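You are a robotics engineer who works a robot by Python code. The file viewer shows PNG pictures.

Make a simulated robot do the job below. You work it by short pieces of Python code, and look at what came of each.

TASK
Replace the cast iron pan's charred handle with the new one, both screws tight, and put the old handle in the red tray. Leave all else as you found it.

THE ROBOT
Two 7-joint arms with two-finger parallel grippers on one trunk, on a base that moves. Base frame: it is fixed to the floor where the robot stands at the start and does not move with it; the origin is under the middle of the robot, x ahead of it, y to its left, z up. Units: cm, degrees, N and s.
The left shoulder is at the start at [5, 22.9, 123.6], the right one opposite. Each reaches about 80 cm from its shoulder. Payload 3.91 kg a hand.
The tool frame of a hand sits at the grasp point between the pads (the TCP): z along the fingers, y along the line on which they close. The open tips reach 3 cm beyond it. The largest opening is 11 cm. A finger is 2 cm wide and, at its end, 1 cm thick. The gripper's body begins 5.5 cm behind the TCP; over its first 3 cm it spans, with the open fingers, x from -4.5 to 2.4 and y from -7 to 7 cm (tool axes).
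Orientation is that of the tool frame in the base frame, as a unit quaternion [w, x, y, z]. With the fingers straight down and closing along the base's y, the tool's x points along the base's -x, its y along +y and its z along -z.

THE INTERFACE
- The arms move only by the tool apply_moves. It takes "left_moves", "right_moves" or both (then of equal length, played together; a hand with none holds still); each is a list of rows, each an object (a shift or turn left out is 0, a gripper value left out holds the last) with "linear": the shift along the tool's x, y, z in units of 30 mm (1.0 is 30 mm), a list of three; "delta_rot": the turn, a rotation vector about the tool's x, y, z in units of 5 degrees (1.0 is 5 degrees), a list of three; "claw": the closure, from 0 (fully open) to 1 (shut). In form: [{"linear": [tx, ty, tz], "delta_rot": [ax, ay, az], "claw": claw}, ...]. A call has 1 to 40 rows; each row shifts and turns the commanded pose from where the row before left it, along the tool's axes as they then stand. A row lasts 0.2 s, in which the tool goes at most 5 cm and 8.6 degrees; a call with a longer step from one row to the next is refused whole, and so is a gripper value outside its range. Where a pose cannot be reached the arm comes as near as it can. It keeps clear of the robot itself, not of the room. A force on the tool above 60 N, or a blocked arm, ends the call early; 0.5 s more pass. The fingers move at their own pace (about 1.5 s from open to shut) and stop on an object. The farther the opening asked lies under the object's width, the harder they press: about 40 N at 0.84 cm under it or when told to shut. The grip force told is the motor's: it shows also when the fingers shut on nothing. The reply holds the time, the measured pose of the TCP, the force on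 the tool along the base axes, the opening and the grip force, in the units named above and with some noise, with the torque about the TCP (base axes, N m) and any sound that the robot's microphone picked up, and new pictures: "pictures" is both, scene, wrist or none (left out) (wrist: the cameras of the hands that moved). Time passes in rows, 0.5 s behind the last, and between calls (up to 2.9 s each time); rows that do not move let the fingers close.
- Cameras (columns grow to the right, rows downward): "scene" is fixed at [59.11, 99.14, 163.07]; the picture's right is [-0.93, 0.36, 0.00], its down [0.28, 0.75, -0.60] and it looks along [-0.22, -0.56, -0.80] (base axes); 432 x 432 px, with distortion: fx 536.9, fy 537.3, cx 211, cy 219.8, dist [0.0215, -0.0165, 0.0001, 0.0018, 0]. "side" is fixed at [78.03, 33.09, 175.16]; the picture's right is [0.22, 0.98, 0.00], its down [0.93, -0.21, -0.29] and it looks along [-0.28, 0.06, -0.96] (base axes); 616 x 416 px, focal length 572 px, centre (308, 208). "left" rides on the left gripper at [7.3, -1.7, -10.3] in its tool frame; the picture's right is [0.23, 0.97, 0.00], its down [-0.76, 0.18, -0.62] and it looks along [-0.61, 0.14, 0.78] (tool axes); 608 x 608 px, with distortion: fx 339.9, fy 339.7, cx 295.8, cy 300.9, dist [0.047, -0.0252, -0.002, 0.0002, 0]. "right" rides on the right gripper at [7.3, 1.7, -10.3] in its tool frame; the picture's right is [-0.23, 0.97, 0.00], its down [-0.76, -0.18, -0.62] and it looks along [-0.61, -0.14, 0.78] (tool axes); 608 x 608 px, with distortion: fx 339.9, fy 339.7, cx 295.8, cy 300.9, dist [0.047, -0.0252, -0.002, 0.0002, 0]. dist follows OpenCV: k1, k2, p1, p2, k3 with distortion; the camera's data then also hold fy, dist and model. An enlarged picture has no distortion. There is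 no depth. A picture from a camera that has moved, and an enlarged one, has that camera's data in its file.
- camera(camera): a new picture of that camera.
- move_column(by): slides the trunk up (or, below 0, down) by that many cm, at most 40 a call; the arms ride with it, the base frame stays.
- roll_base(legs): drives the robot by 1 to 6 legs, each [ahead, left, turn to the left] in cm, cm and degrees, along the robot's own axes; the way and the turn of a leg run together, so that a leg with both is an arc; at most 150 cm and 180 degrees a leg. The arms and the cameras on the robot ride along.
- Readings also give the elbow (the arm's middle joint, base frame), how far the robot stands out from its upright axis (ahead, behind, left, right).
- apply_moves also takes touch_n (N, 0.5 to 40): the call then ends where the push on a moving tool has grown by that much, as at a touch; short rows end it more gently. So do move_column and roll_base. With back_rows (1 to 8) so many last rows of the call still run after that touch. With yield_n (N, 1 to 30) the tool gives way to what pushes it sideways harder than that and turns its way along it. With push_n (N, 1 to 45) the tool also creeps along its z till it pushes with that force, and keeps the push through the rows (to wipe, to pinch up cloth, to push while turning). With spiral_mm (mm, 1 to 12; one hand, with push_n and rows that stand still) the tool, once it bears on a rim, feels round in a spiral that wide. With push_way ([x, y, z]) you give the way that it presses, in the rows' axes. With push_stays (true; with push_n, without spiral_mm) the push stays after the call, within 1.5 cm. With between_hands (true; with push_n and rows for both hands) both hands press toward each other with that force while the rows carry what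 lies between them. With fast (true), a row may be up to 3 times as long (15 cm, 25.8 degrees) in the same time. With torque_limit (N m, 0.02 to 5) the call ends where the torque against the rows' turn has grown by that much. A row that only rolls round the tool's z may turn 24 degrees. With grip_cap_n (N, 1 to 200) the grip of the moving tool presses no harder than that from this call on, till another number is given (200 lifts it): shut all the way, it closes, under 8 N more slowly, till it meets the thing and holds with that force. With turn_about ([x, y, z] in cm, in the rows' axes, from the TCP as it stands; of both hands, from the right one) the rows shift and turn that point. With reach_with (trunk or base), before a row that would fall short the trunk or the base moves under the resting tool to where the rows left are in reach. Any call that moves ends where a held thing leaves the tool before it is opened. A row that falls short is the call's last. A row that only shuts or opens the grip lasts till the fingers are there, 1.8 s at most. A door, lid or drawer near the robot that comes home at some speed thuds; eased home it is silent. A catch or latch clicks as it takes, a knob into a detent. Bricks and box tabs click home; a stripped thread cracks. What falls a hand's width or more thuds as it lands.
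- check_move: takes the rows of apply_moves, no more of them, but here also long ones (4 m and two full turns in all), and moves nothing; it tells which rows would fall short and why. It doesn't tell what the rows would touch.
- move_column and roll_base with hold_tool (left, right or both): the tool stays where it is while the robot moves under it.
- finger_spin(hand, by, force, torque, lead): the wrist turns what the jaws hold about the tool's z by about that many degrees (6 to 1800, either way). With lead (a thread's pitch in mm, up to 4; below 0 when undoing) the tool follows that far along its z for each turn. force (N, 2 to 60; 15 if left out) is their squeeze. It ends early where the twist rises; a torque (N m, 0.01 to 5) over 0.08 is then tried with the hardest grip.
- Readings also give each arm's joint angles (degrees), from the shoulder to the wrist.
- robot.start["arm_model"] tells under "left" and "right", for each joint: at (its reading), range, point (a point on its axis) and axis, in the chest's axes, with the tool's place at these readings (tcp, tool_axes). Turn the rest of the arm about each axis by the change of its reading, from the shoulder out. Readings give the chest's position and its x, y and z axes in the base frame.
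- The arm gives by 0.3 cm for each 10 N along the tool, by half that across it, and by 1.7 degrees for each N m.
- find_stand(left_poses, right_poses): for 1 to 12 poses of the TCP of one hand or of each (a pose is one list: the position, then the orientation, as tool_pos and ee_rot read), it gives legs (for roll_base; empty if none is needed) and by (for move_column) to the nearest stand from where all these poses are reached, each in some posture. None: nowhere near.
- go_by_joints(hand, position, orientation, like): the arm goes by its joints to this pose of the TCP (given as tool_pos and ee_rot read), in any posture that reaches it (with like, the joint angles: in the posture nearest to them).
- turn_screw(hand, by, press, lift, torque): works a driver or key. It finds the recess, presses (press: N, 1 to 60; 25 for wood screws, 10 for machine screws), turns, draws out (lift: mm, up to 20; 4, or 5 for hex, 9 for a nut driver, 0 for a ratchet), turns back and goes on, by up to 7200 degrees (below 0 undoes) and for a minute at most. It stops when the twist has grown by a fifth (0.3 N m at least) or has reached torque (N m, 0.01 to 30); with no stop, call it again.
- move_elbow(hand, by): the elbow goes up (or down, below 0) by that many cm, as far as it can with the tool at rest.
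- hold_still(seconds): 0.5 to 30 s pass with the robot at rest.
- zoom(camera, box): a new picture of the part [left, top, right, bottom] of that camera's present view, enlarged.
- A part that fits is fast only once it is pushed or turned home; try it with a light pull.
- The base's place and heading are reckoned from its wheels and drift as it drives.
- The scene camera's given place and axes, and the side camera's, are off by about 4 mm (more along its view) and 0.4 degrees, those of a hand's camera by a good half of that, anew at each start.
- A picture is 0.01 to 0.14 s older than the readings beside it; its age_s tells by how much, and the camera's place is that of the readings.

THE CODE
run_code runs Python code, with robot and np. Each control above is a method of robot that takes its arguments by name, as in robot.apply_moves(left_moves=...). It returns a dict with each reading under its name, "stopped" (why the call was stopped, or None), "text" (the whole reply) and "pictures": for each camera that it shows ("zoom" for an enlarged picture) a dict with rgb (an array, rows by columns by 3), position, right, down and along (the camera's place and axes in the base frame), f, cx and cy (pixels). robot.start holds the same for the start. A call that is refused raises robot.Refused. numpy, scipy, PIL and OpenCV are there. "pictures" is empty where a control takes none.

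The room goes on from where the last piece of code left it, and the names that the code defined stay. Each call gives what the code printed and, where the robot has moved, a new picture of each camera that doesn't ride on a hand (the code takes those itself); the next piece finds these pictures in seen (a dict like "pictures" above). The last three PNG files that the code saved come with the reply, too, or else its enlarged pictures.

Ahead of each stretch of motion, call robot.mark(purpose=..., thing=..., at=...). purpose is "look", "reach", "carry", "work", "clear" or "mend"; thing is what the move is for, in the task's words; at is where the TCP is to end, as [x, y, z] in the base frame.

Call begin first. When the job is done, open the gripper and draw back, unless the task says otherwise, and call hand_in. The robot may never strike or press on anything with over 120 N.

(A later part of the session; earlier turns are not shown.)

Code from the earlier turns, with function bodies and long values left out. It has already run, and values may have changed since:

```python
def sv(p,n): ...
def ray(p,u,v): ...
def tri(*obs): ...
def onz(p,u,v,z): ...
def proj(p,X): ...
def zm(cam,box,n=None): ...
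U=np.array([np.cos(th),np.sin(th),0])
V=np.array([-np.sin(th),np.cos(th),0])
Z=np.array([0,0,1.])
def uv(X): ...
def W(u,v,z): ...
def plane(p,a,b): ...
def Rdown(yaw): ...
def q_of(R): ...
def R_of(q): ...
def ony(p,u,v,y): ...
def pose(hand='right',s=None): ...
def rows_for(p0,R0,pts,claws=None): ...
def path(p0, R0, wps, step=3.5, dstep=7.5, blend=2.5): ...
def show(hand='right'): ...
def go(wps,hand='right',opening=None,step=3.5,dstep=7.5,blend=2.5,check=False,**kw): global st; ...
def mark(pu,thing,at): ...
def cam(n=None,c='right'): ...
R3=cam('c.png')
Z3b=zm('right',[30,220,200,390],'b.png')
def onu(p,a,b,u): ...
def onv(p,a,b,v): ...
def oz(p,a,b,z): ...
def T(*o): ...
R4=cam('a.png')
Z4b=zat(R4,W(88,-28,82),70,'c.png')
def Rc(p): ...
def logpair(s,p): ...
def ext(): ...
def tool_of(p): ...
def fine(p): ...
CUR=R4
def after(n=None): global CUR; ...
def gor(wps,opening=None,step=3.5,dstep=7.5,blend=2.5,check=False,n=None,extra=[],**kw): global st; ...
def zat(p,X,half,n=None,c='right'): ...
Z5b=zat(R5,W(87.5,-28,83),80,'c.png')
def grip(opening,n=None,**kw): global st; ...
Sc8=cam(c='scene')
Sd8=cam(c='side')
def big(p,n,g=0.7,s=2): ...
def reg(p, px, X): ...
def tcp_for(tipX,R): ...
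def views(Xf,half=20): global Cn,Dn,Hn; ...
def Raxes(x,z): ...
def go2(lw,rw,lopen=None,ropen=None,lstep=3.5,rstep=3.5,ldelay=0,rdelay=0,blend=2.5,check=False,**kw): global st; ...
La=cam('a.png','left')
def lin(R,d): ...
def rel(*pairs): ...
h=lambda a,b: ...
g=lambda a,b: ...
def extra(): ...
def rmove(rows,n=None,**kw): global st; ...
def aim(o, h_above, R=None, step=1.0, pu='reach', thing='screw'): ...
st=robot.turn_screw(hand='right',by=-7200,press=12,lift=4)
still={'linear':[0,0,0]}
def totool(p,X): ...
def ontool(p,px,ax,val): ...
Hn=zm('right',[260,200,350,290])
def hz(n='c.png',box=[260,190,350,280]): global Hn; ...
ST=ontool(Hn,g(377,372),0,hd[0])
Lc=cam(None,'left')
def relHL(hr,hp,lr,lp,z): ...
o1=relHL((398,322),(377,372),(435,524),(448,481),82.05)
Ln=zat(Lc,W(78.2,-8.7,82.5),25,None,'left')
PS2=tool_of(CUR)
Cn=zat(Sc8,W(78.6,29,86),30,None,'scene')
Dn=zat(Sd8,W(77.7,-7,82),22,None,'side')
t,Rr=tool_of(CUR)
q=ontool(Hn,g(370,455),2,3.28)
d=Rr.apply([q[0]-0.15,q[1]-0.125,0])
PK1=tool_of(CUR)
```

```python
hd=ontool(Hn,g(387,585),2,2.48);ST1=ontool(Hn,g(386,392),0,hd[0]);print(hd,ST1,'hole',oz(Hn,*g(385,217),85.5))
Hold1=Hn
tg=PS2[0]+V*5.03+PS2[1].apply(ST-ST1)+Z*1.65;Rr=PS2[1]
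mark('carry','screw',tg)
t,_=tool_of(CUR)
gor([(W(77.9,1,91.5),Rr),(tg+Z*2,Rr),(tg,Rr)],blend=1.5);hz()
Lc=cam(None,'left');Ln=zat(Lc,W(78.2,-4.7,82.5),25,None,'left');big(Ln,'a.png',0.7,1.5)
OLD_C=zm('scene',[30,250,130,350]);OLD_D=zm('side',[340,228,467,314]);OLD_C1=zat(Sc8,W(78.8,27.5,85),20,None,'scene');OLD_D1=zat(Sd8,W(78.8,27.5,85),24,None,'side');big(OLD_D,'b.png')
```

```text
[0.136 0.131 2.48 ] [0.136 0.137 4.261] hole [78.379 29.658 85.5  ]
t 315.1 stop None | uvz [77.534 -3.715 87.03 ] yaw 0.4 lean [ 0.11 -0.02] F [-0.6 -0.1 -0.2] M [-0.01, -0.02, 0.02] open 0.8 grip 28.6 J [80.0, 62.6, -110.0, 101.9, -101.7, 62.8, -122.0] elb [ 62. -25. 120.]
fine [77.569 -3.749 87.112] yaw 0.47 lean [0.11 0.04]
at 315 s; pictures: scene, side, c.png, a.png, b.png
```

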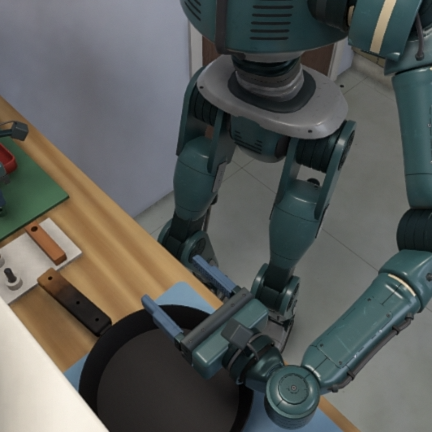

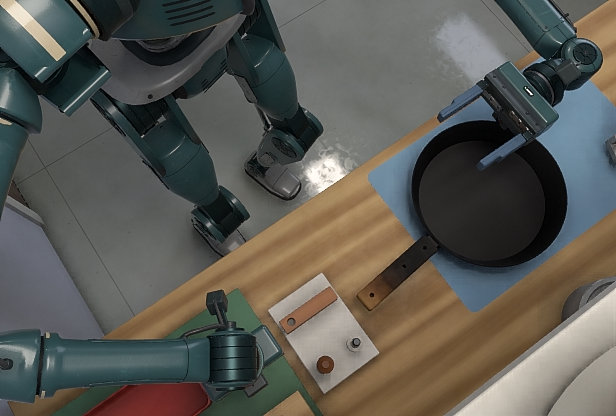

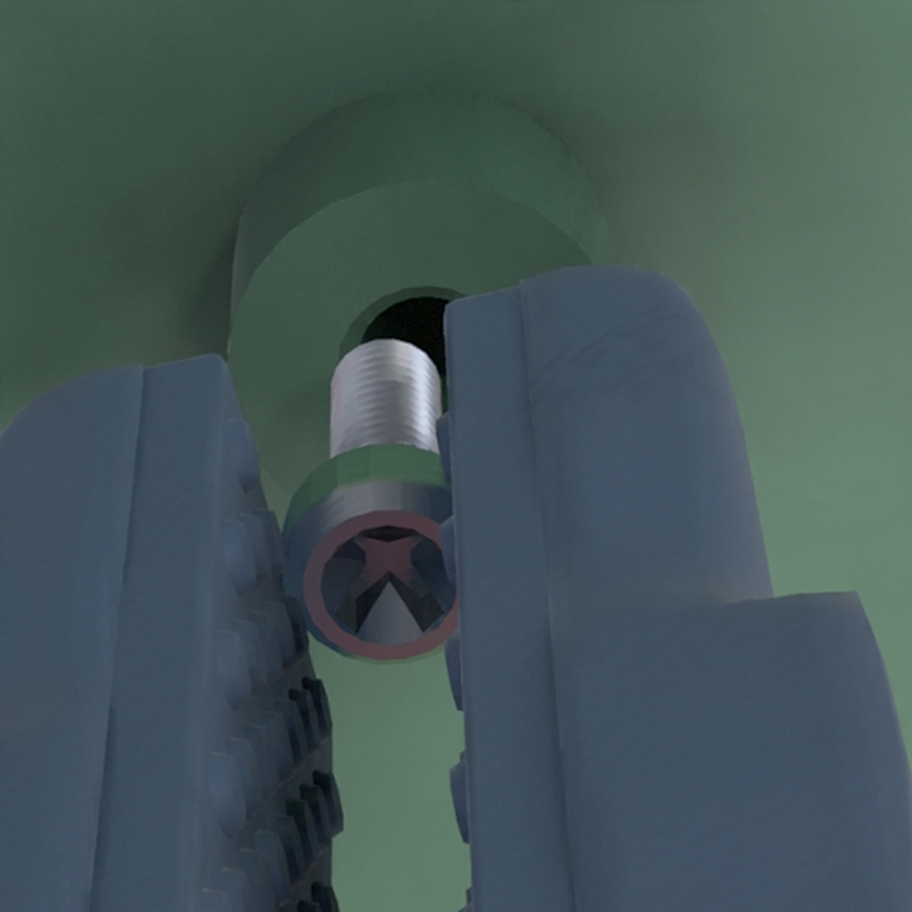

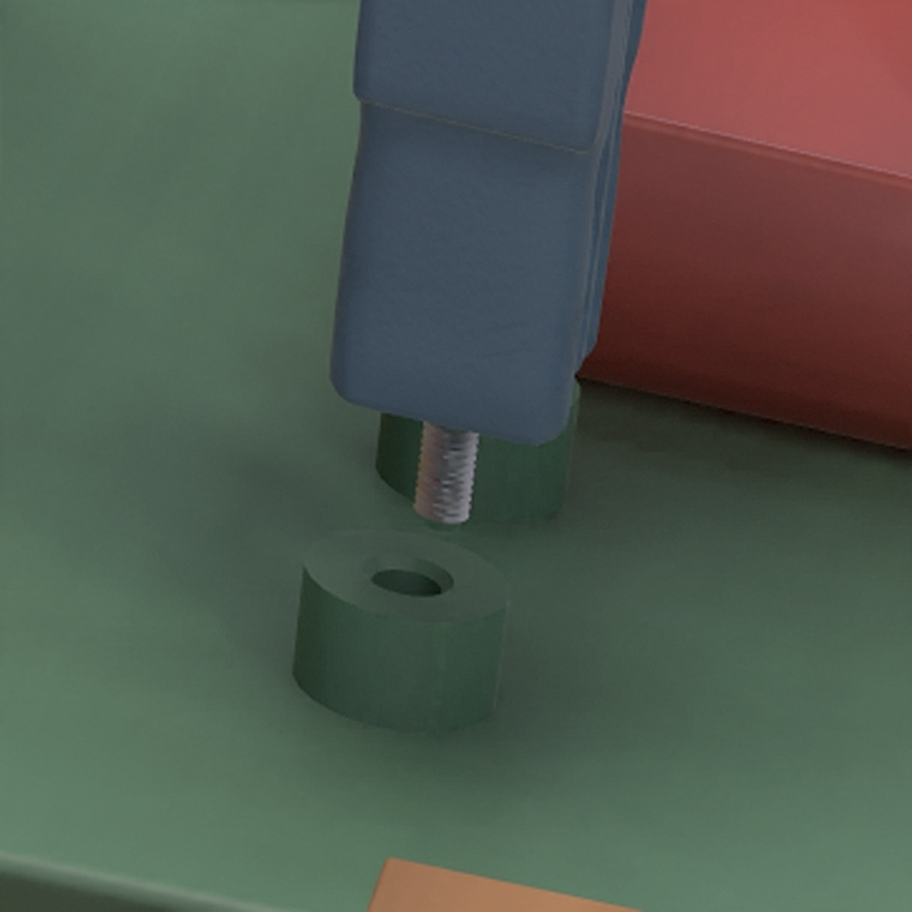

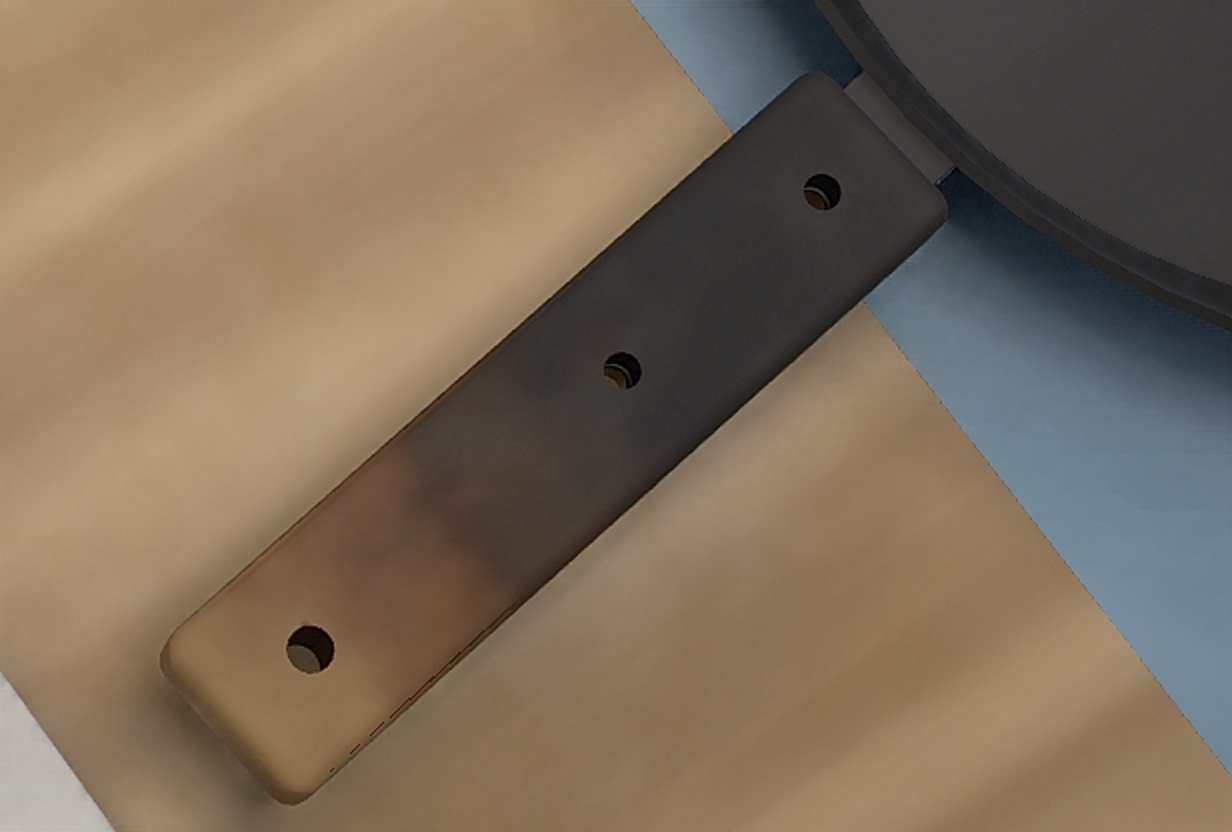

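```python
o1=relHL((426,365),(386,392),(407,576),(441,522),82.2);print(o1)
Rr=tool_of(CUR)[1];d=-W(o1[0][0],o1[0][1],0)
mark('carry','screw',tool_of(CUR)[0]+d-Z*1.7)
rmove([lin(Rr,d-Z*0.05),lin(Rr,-Z*0.08)]+[lin(Rr,-Z*0.13)]*15,touch_n=2.5);hz()
Ln=zat(Lc,W(78.2,-4.7,82.5),25,None,'left');big(Ln,'a.png',0.7,1.5)
big(OLD_C,'b.png',0.6)
```

```text
(array([-0.205, -0.159,  0.537]), [0.033, 0.033])
['t: 318.8', "right joints allow a turn about the tool's z of: [290.0, -50.0]", "stopped in row 16 (right hand): the force on the tool changed by as much as was asked; the commanded pose now lies on the row's line, as far along as the tool got"]
t 318.8 stop stopped in row 16 (right hand): the force on the tool changed by as much as was asked; the commanded pose now lies on the row's line, as far along as the tool got | uvz [77.759 -3.666 85.45 ] yaw 0.4 lean [-0.02 -0.11] F [-0.4 -0.9 -0.7] M [-0.01, 0.02, 0.04] open 0.8 grip 29.3 J [77.9, 60.8, -110.2, 99.2, -102.2, 61.0, -122.2] elb [ 63. -25. 119.]
fine [77.864 -3.692 85.458] yaw 0.33 lean [ 0.14 -0.08]
at 319 s; pictures: scene, side, c.png, a.png, b.png
```

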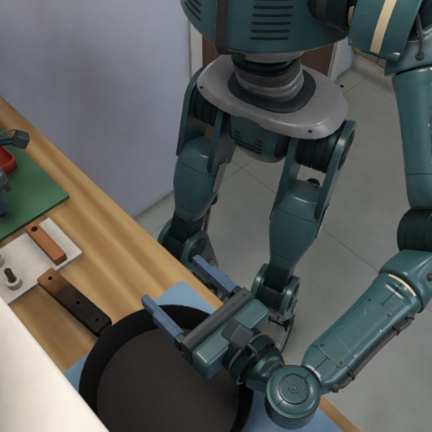

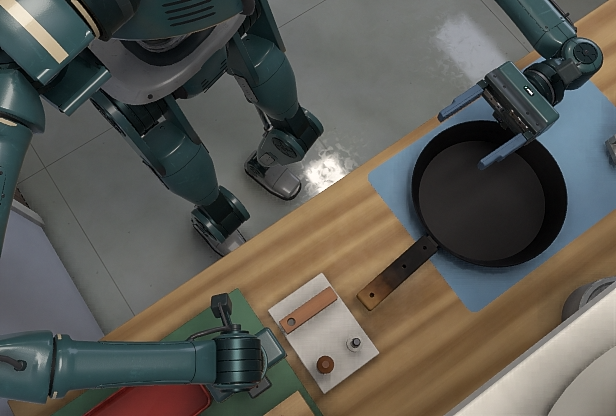

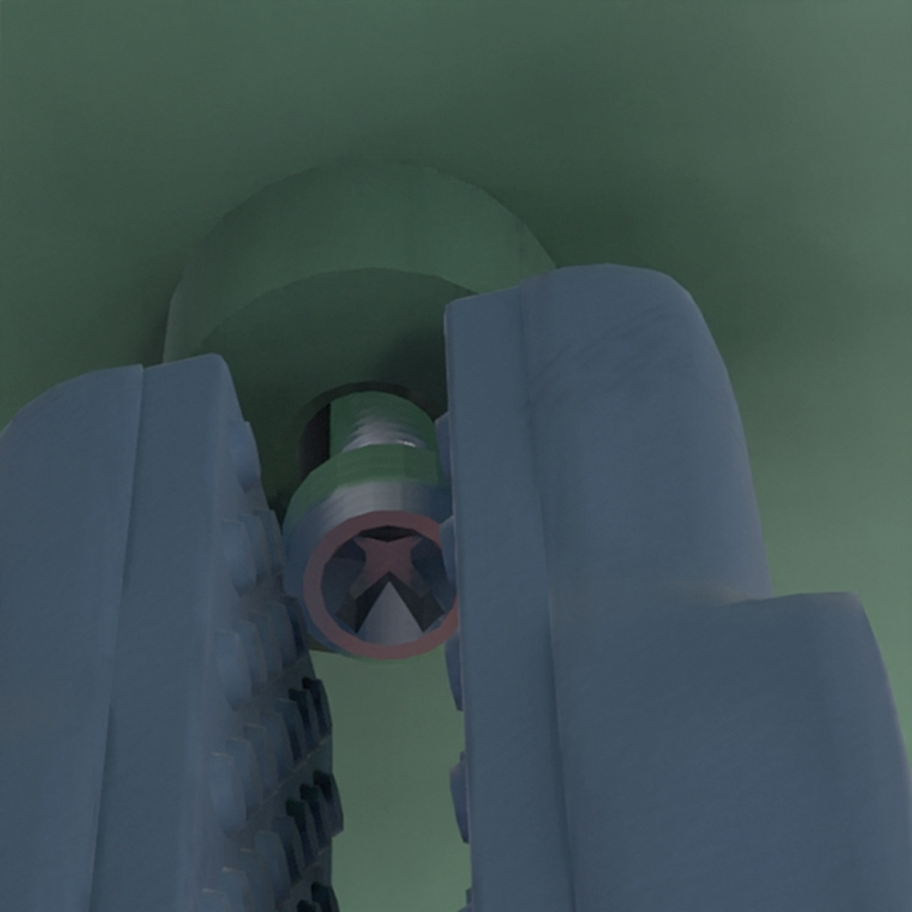

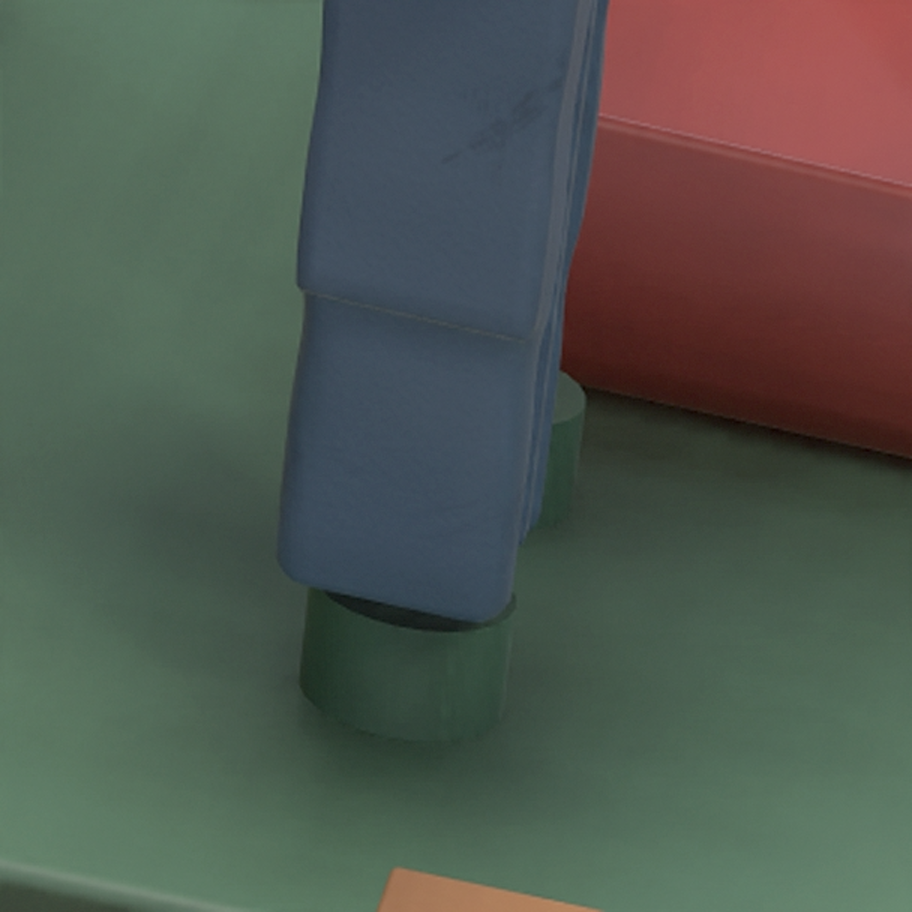

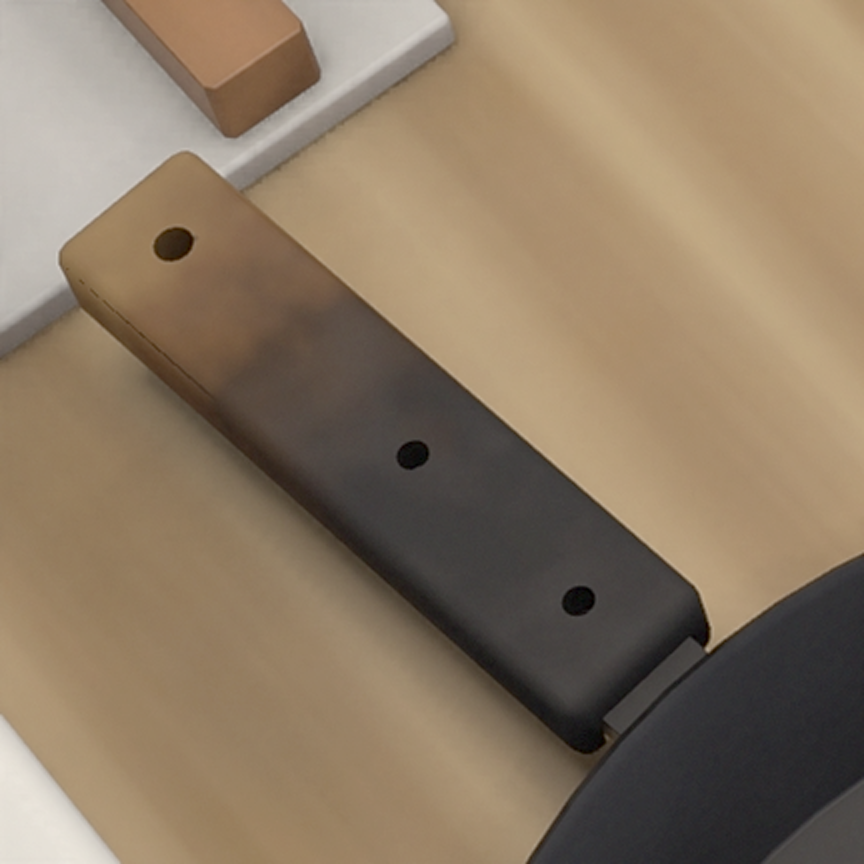

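```python
PS1=tool_of(CUR);t,Rr=PS1
fh=[tri((OLD_C,*h(*a)),(OLD_D,*h(*b)))[0] for a,b in [((578,600),(822,191)),((413,454),(622,370)),((173,243),(310,649))]]
print([uv(x) for x in fh]);dd=uv(fh[0]-fh[2]);ya=np.degrees(np.arctan2(-dd[0],dd[1]));print('handle yaw',ya)
print('wall',oz(Z5b,0,270,80),oz(Z5b,290,607,80))
HA=-np.sin(np.radians(ya))*U+np.cos(np.radians(ya))*V
h2=W(79.0,24.9,85.5);GO=h2-HA*1.5+Z*1.5;RO=Rdown(ya-90)
mark('clear','screw',t+Z*5)
grip(1.8)
mark('reach','charred handle',GO)
gor([(t+Z*5,Rr),(W(78,2,92),Rdown(-12)),(GO+Z*5,RO),(GO+Z*3,RO)],blend=1.8,opening=5.0,dstep=8.3,n='a.png')
hz(box=[200,100,420,320]);H11=Hn
Cn=zat(Sc8,W(79,24,86),45,None,'scene');big(Cn,'b.png')
```

```text
[array([78.533, 28.781, 85.035]), array([79.038, 24.187, 85.054]), array([79.818, 17.192, 85.109])]
handle yaw 6.323323545739005
wall [ 85.326 -37.368  80.   ] [ 97.274 -36.119  80.   ]
t 319.4 stop None | uvz [77.965 -3.555 85.51 ] yaw 0.4 lean [-0.02 -0.11] F [-0.2  1.5 -0.6] M [0.02, -0.01, 0.01] open 1.79 grip 0.1 J [77.9, 60.6, -110.1, 99.1, -102.1, 61.0, -122.2] elb [ 63. -25. 119.]
fine [78.079 -3.511 85.473] yaw 0.35 lean [ 0.08 -0.13]
t 322.6 stop None | uvz [79.035 23.386 90.05 ] yaw -83.7 lean [-0.16  0.02] F [-0.5 -0.4 -0.3] M [-0.02, -0.02, 0.02] open 4.99 grip 0.0 J [78.4, 19.5, -99.7, 78.0, -97.9, 74.6, -20.4] elb [ 70.  -4. 117.]
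fine [79.209 23.533 90.051] yaw -83.72 lean [-0.33  0.19]
at 323 s; pictures: scene, side, a.png, c.png, b.png
```

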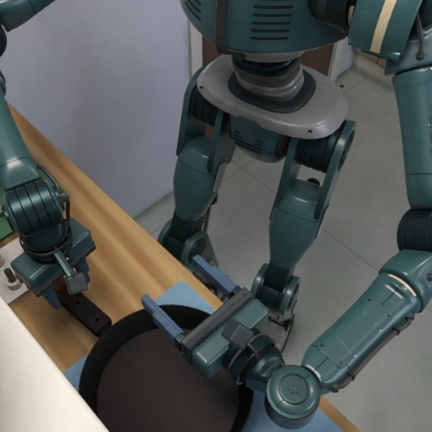

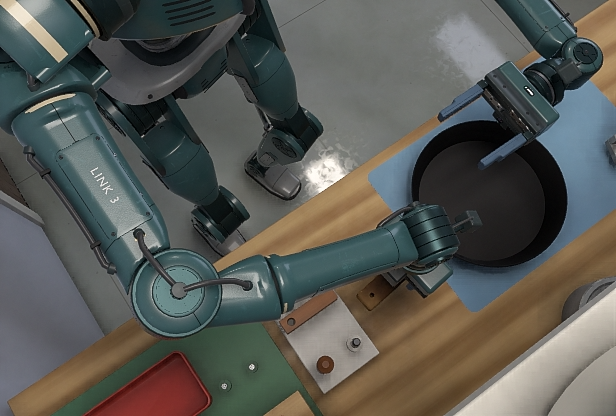

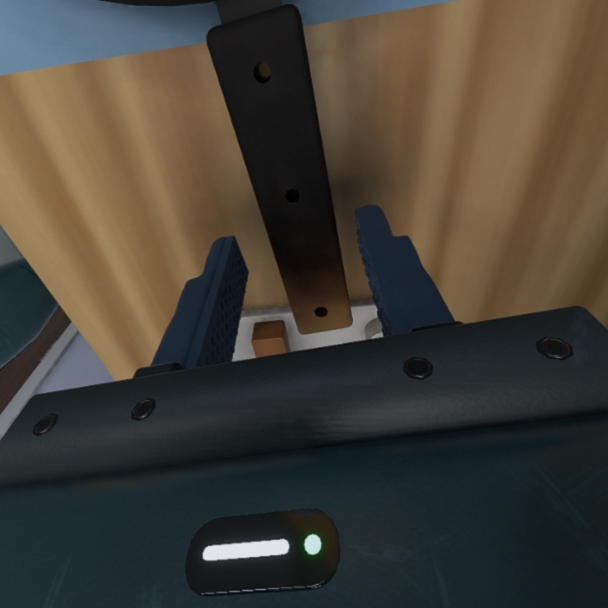

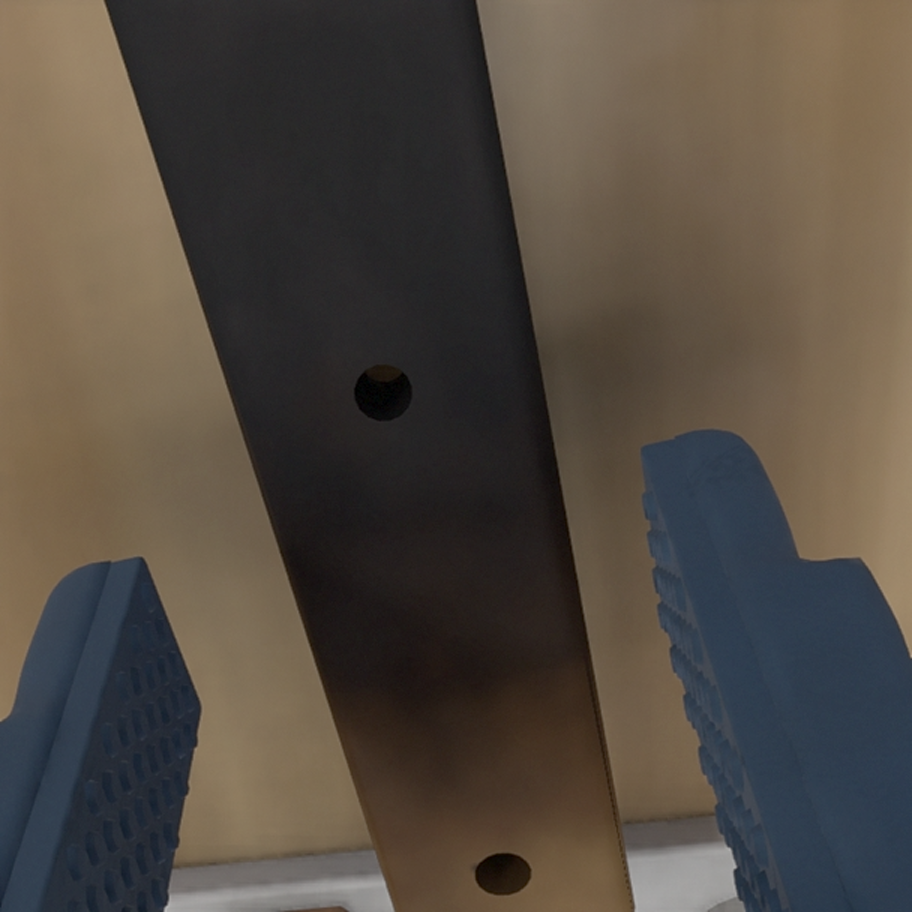

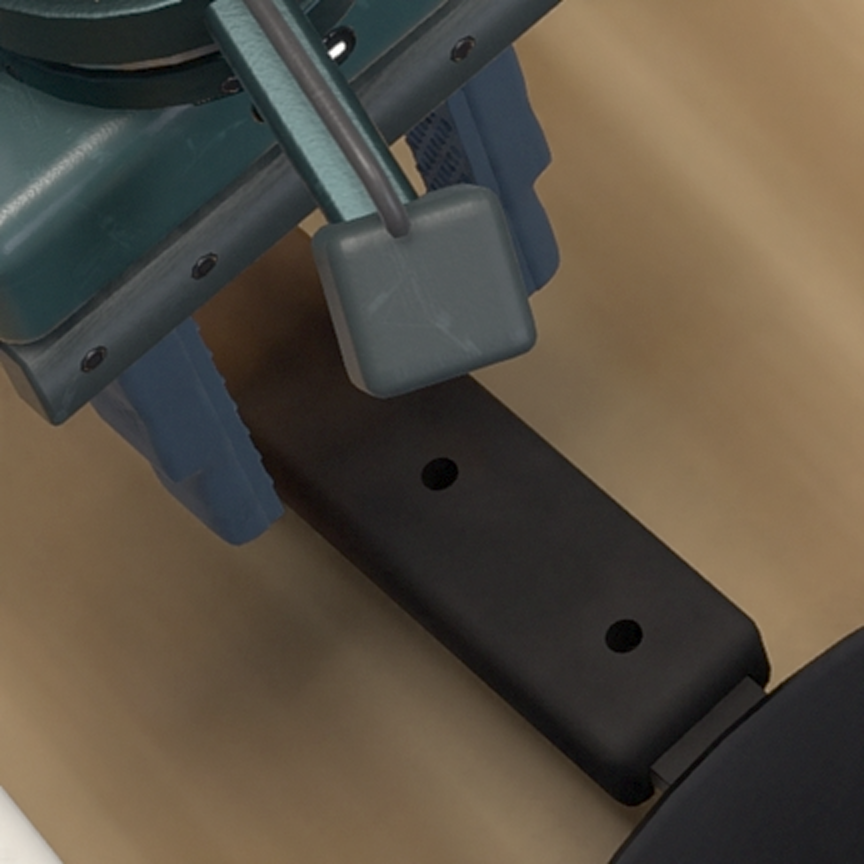

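```python
t,Rr=tool_of(CUR);dz=t[2]-85.5
qs=[ontool(CUR,(262.5,72),2,dz),ontool(H11,g(383,393),2,dz),ontool(H11,g(503,873),2,dz)];print(qs)
y0=np.interp(0,[qs[2][0],qs[1][0]],[qs[2][1],qs[1][1]]);d=Rr.apply([0,y0-0.125,0]);print(y0)
mark('reach','charred handle',t+d-Z*3.05)
rmove([lin(Rr,d-Z*1.1),lin(Rr,-Z*1.2),lin(Rr,-Z*0.75),still,{'claw':1.0}],grip_cap_n=30,n='a.png');PO=tool_of(CUR);RO_pic=CUR
HO=zm('right',[180,0,420,240]);CO=zat(Sc8,W(79,24,86),45,None,'scene')
mark('work','charred handle',PO[0]+Z*4)
rmove([lin(Rr,Z*d) for d in (0.12,0.15,0.2,0.3,0.4,0.5,0.8,1.5)],touch_n=6,n='c.png')
Cn=zat(Sc8,W(79,24,86),45,None,'scene');big(Cn,'b.png')
```

```text
[array([6.273, 0.228, 4.551]), array([1.616, 0.215, 4.551]), array([-5.393,  0.238,  4.551])]
0.2203266762801253
['t: 324.5', "right joints allow a turn about the tool's z of: [200.0, -150.0]"]
t 324.5 stop None | uvz [79.312 23.403 86.88 ] yaw -83.6 lean [-0.14  0.18] F [0.5 0.7 0.3] M [0.01, -0.01, 0.0] open 3.34 grip 27.3 J [75.4, 18.1, -100.8, 74.6, -99.5, 71.7, -21.8] elb [ 70.  -4. 115.]
fine [79.293 23.382 87.026] yaw -83.62 lean [-0.2   0.18]
['t: 327.0', "right joints allow a turn about the tool's z of: [190.0, -150.0]"]
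t 327.0 stop None | uvz [79.152 23.328 90.98 ] yaw -83.6 lean [-0.14  0.18] F [ 0.2 -0.3 -1. ] M [0.01, 0.03, -0.01] open 3.34 grip 27.0 J [79.2, 20.0, -99.1, 79.1, -97.6, 75.5, -20.1] elb [ 70.  -4. 118.]
fine [79.123 23.371 90.914] yaw -83.60 lean [-0.18  0.2 ]
at 327 s; pictures: scene, side, a.png, c.png, b.png
```

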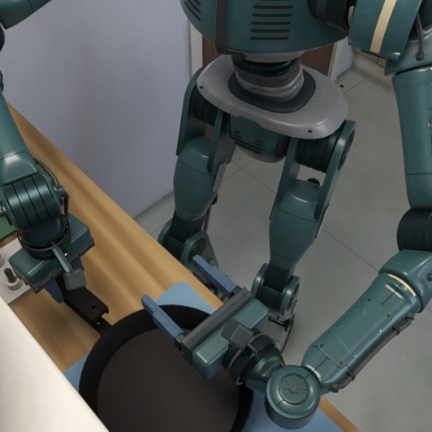

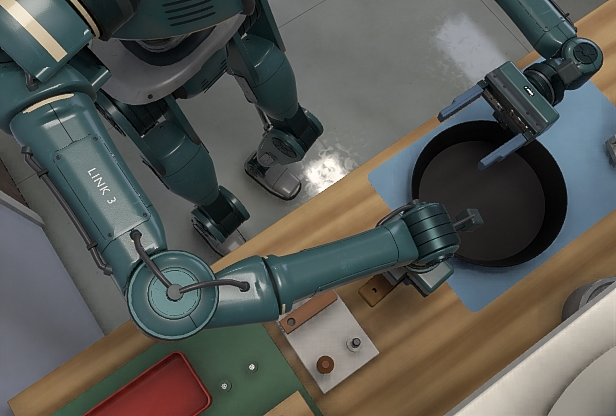

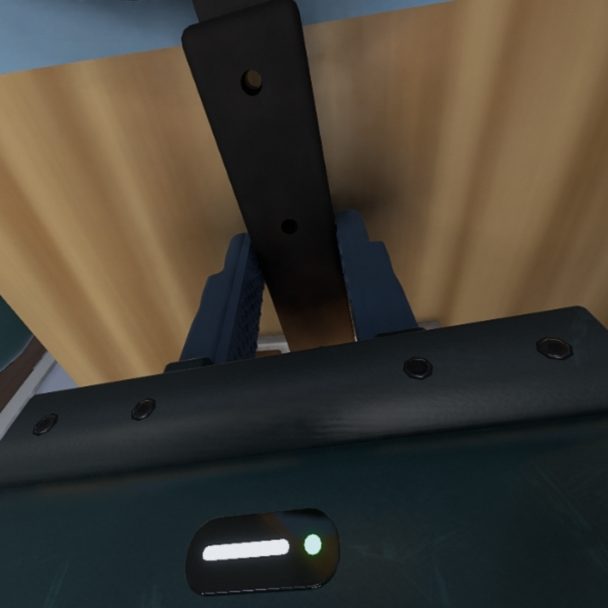

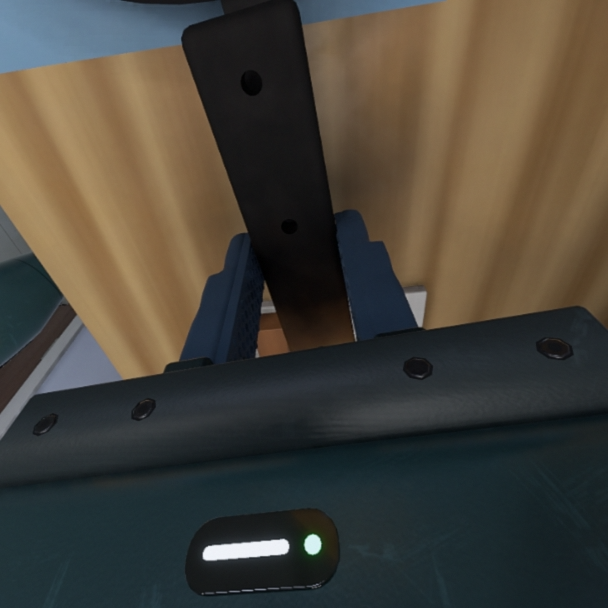

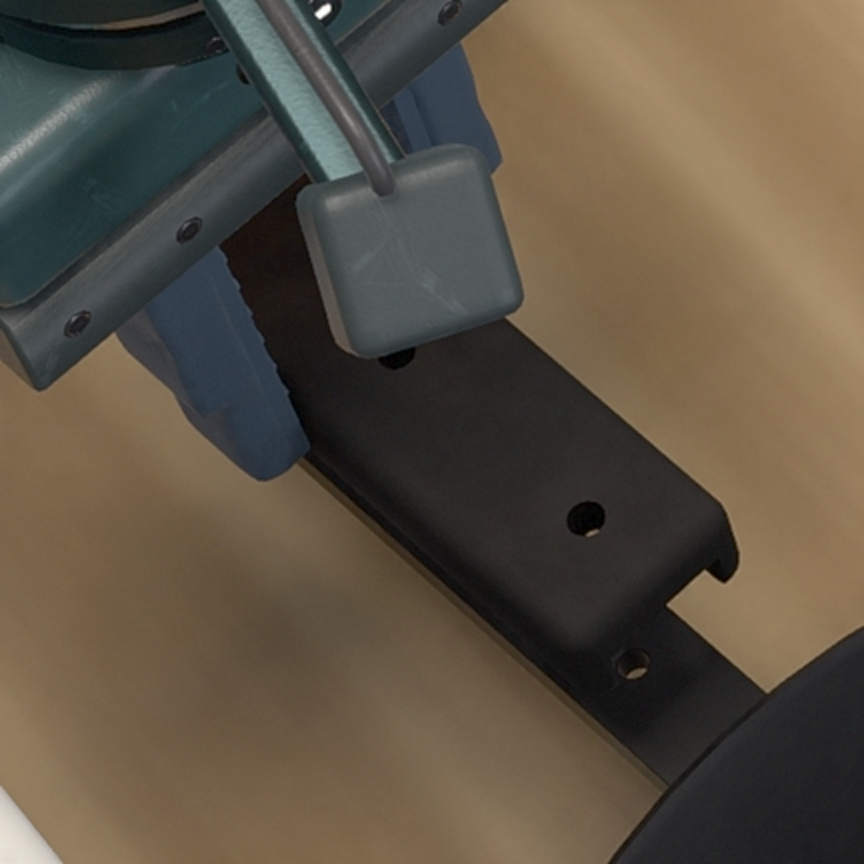

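```python
print([oz(R4,*p,83.3) for p in [(222,112),(55,158),(0,52)]],[oz(R3,*p,83.3) for p in [(153,99),(199,208),(33,249)]])
print(T((R4,221,112),(R3,198,207)),T((R4,55,157),(R3,33,248)))
print('new',T((Z3b,129,302),(Z4b,111,335),(Z5b,100,336)),T((Z3b,243,279),(Z4b,253.5,303),(Z5b,248,298)),T((Z4b,479,253),(Z5b,483.5,237)))
print([oz(Z5b,*p,82.7) for p in [(100,336),(248,298),(483.5,237)]])
wps=[(W(72.5,8,92),Rdown(-140)),(W(72,-8,92),Rdown(-210)),(W(73.5,-21,91),Rdown(-270)),(W(73.7,-21.2,88.5),Rdown(-270))]
gor(wps,dstep=8.3,check=True)
```

```text
[array([ 78.686, -11.595,  83.3  ]), array([ 79.045, -31.281,  83.3  ]), array([ 69.506, -30.189,  83.3  ])] [array([ 68.956, -11.324,  83.3  ]), array([ 78.935, -11.51 ,  83.3  ]), array([ 79.327, -31.581,  83.3  ])]
(array([ 78.695, -11.577,  83.48 ]), [0.095, 0.095]) (array([ 78.809, -30.424,  84.399]), [0.006, 0.006])
new (array([ 87.07 , -32.924,  83.594]), [0.037, 0.053, 0.047]) (array([ 87.093, -28.365,  83.574]), [0.044, 0.042, 0.046]) (array([ 87.082, -21.269,  83.777]), [0.027, 0.027])
[array([ 87.198, -33.621,  82.7  ]), array([ 87.228, -28.933,  82.7  ]), array([ 87.26 , -21.798,  82.7  ])]
24 every row is in reach
at 327 s; pictures: scene, side
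```

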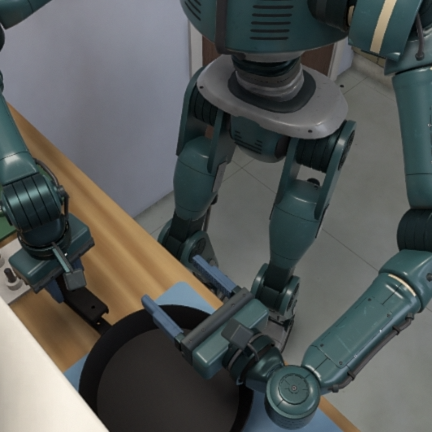

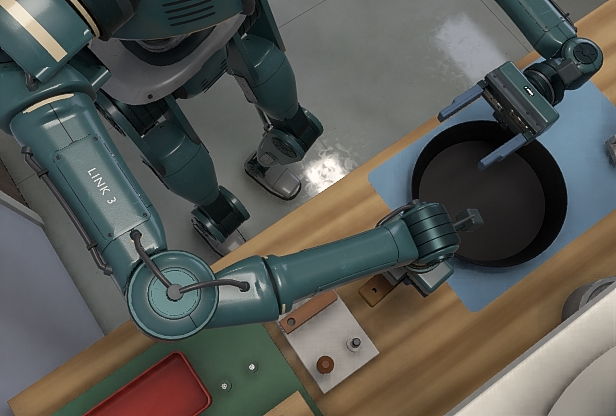

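```python
wps=[(W(72.5,8,92),Rdown(-140)),(W(72.3,-8,92),Rdown(-210)),(W(74,-20.5,91),Rdown(-270)),(W(74.1,-21.0,88),Rdown(-270))]
mark('carry','charred handle',W(74.1,-21,84.6))
gor(wps,dstep=8.3,n='a.png')
Cn=zm('scene',[30,250,130,350]);big(Cn,'b.png',0.6);Dn=zm('side',[340,228,467,314]);big(Dn,'c.png');TANG_C,TANG_D=Cn,Dn
```

```text
t 332.3 stop None | uvz [ 74.098 -21.137  88.22 ] yaw 89.8 lean [0. 0.] F [ 0.3 -1.4 -0.6] M [-0.01, -0.03, -0.01] open 3.34 grip 27.4 J [64.9, 88.0, -95.3, 101.4, -97.5, 60.4, 121.1] elb [ 51. -33. 122.]
fine [ 74.108 -21.113  88.065] yaw 89.74 lean [-0.02 -0.04]
at 332 s; pictures: scene, side, a.png, b.png, c.png
```

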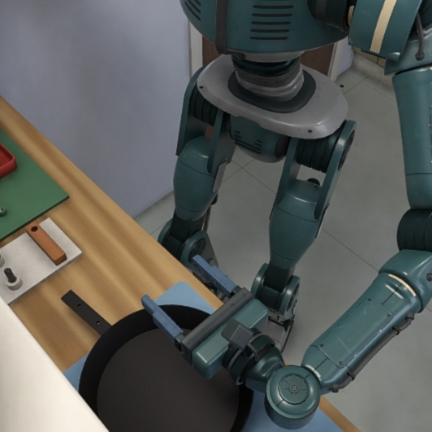

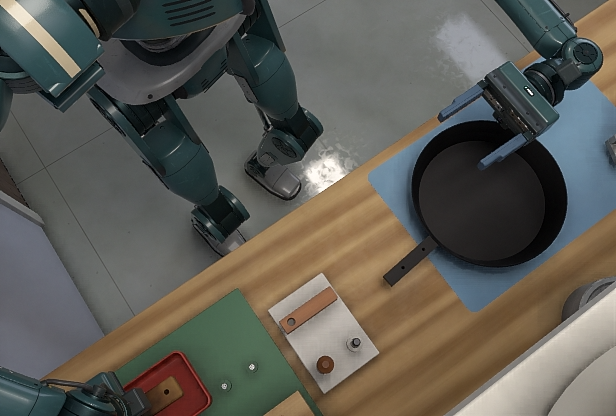

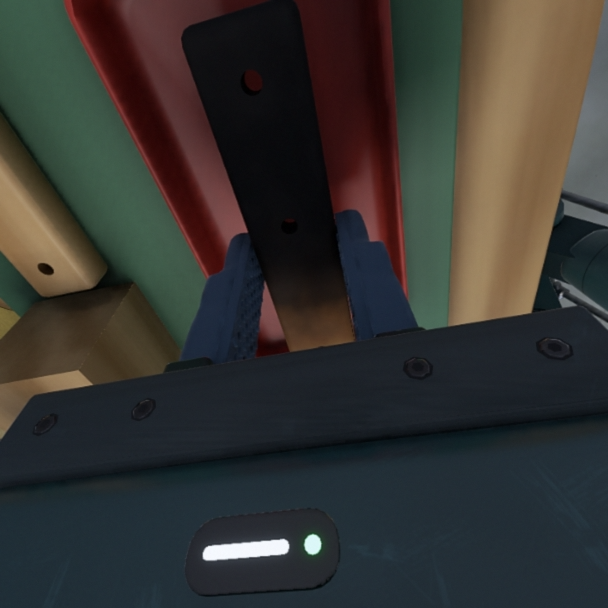

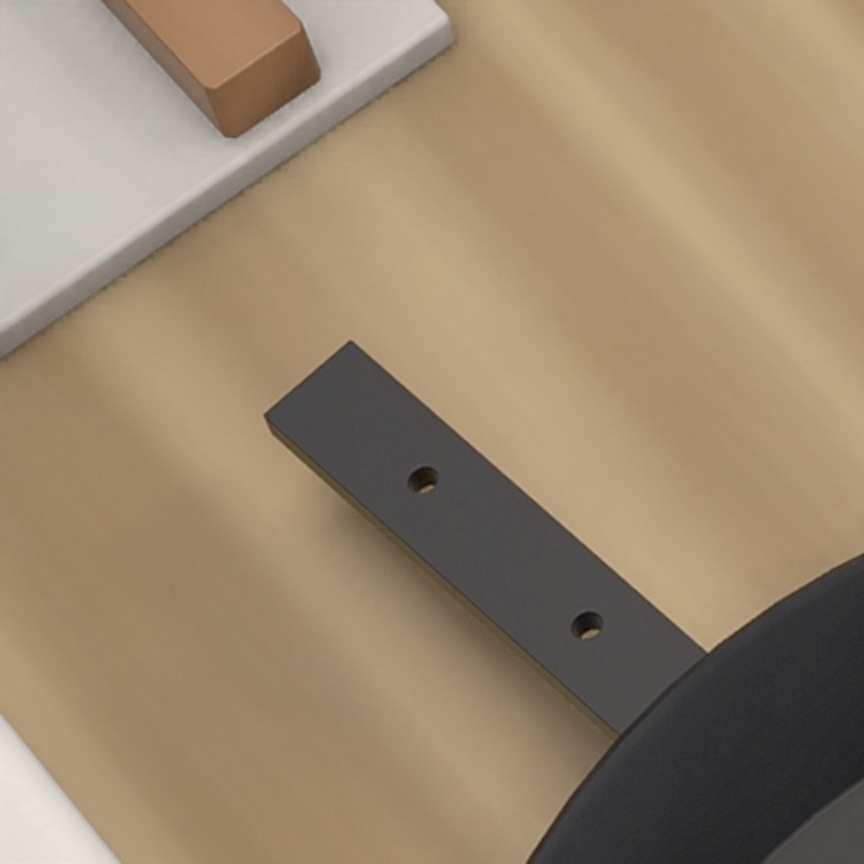

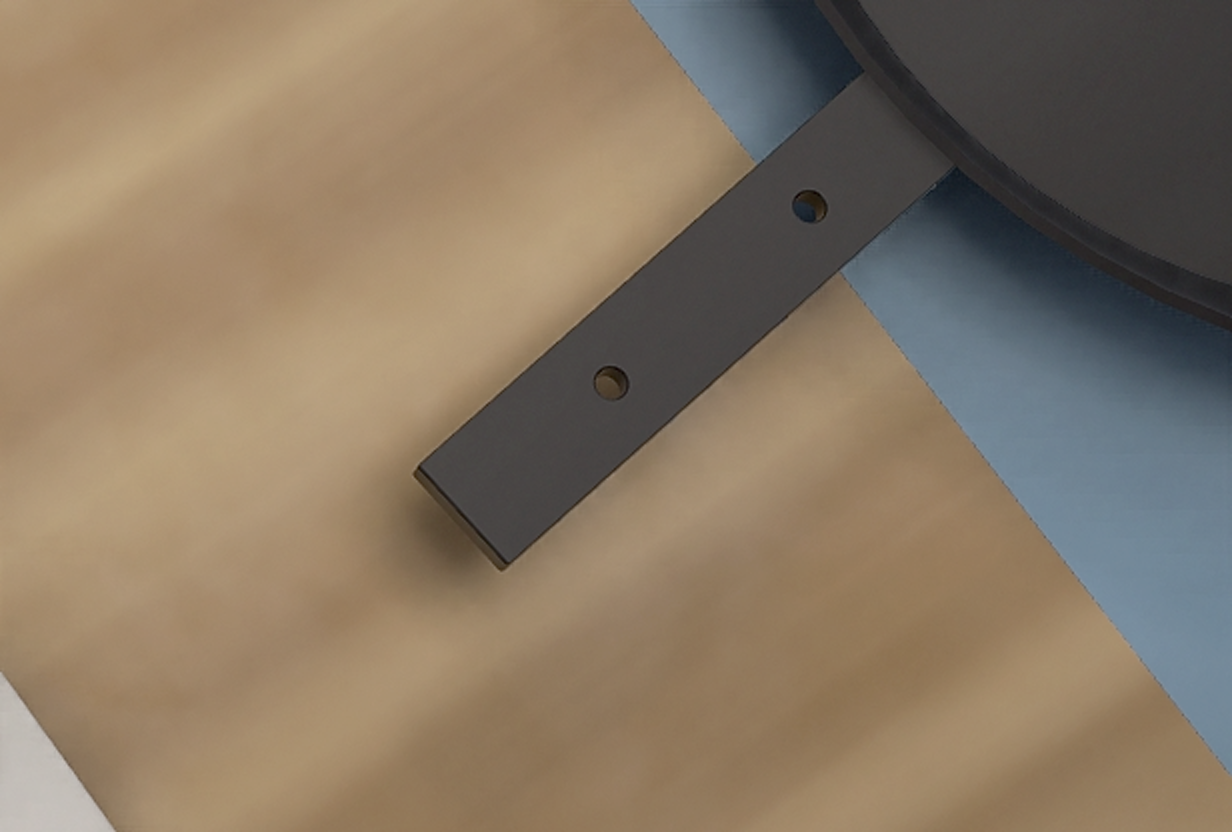

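```python
print(uv(np.array(st['right_elbow'])),st['stands out'])
Rtray=CUR
t,Rr=tool_of(CUR)
rmove([lin(Rr,-Z*0.5+V*0.05)]*5+[lin(Rr,-Z*0.2)]*12,touch_n=3,n='a.png')
print(uv(np.array(st['right_elbow'])))
zm('side',[60,320,230,416],'b.png')
Lc=cam(None,'left');zat(Lc,W(74.5,-21,83),40,'c.png','left')
```

```text
[ 50.811 -33.126 122.08 ] [55.6, 29.5, 45.7, 59.1]
['t: 334.8', "right joints allow a turn about the tool's z of: [50.0, -290.0]", "stopped in row 10 (right hand): the force on the tool changed by as much as was asked; the commanded pose now lies on the row's line, as far along as the tool got"]
t 334.8 stop stopped in row 10 (right hand): the force on the tool changed by as much as was asked; the commanded pose now lies on the row's line, as far along as the tool got | uvz [ 73.987 -20.768  85.05 ] yaw 89.8 lean [0. 0.] F [ 0.3  0.1 -0.2] M [-0.08, -0.04, 0.02] open 3.34 grip 27.7 J [61.9, 84.6, -96.9, 98.5, -99.0, 56.0, 122.4] elb [ 52. -32. 121.]
fine [ 74.133 -20.709  85.23 ] yaw 89.85 lean [ 0.1  -0.15]
[ 52.31  -32.298 121.18 ]
at 335 s; pictures: scene, side, a.png, b.png, c.png
```

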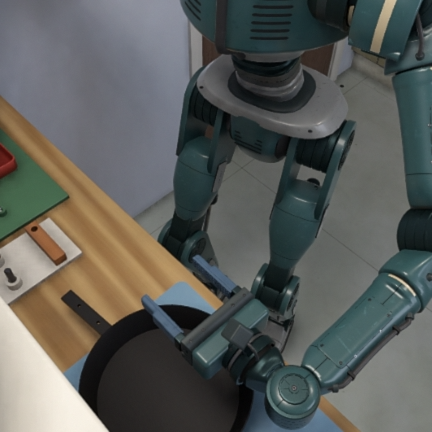

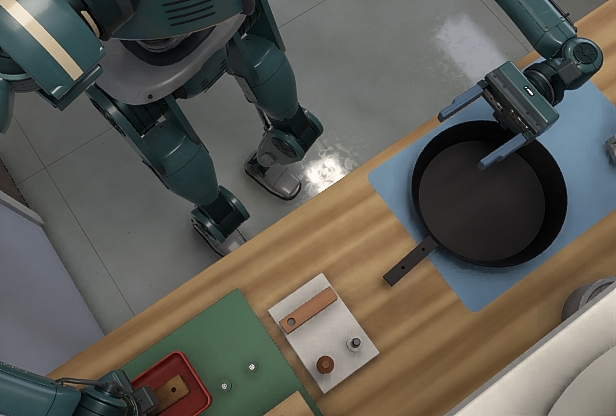

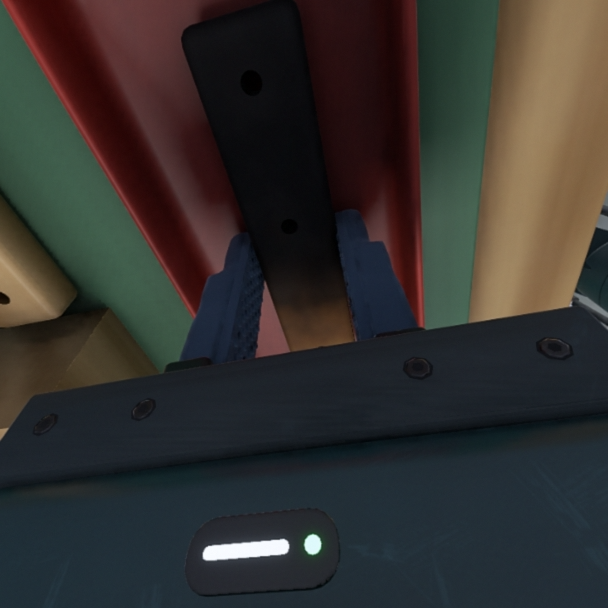

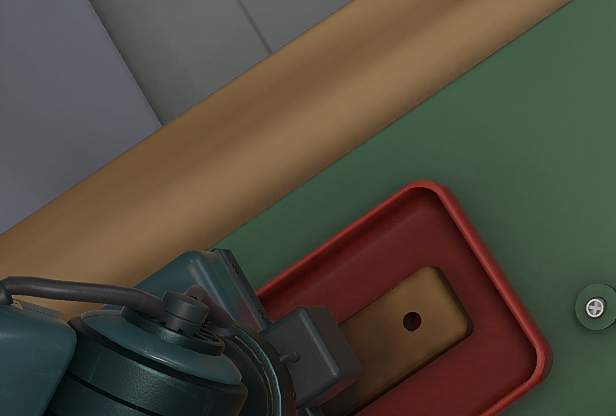

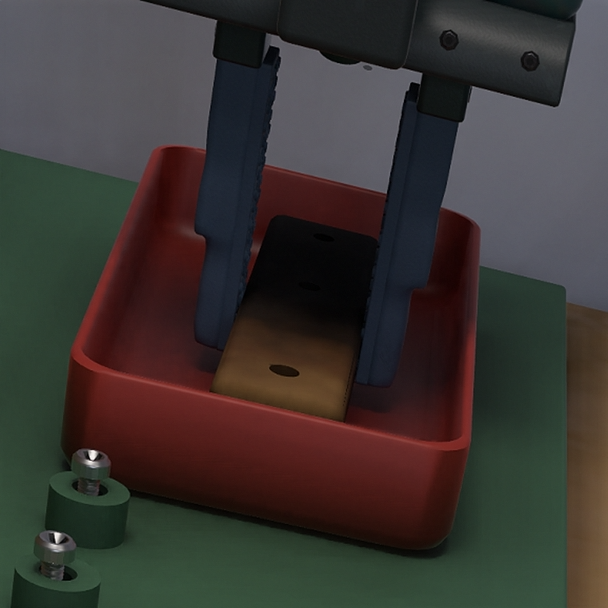

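```python
print('switch',T((La,575,37),(Lc,522,20)),onv(La,575,37,-40),onv(La,572,4,-40),onv(La,607,12,-40))
im=Z5b['rgb'].astype(int)
for y in (300,400,500,600):
    x=np.argmax(im[y,:,0]>im[y,:,2]+8);print(x,y,oz(Z5b,x,y,80.2))
cam('a.png','left');zm('left',[420,0,608,188],'b.png')
```

```text
switch (array([ 29.222, -34.809, 117.609]), [0.194, 0.194]) [ 25.941 -40.    118.44 ] [ 29.905 -40.    122.602] [ 22.605 -40.    123.262]
0 300 [ 86.035 -37.834  80.2  ]
71 400 [ 89.131 -37.985  80.2  ]
148 500 [ 92.594 -37.963  80.2  ]
226 600 [ 96.443 -37.906  80.2  ]
at 335 s; pictures: a.png, b.png
```

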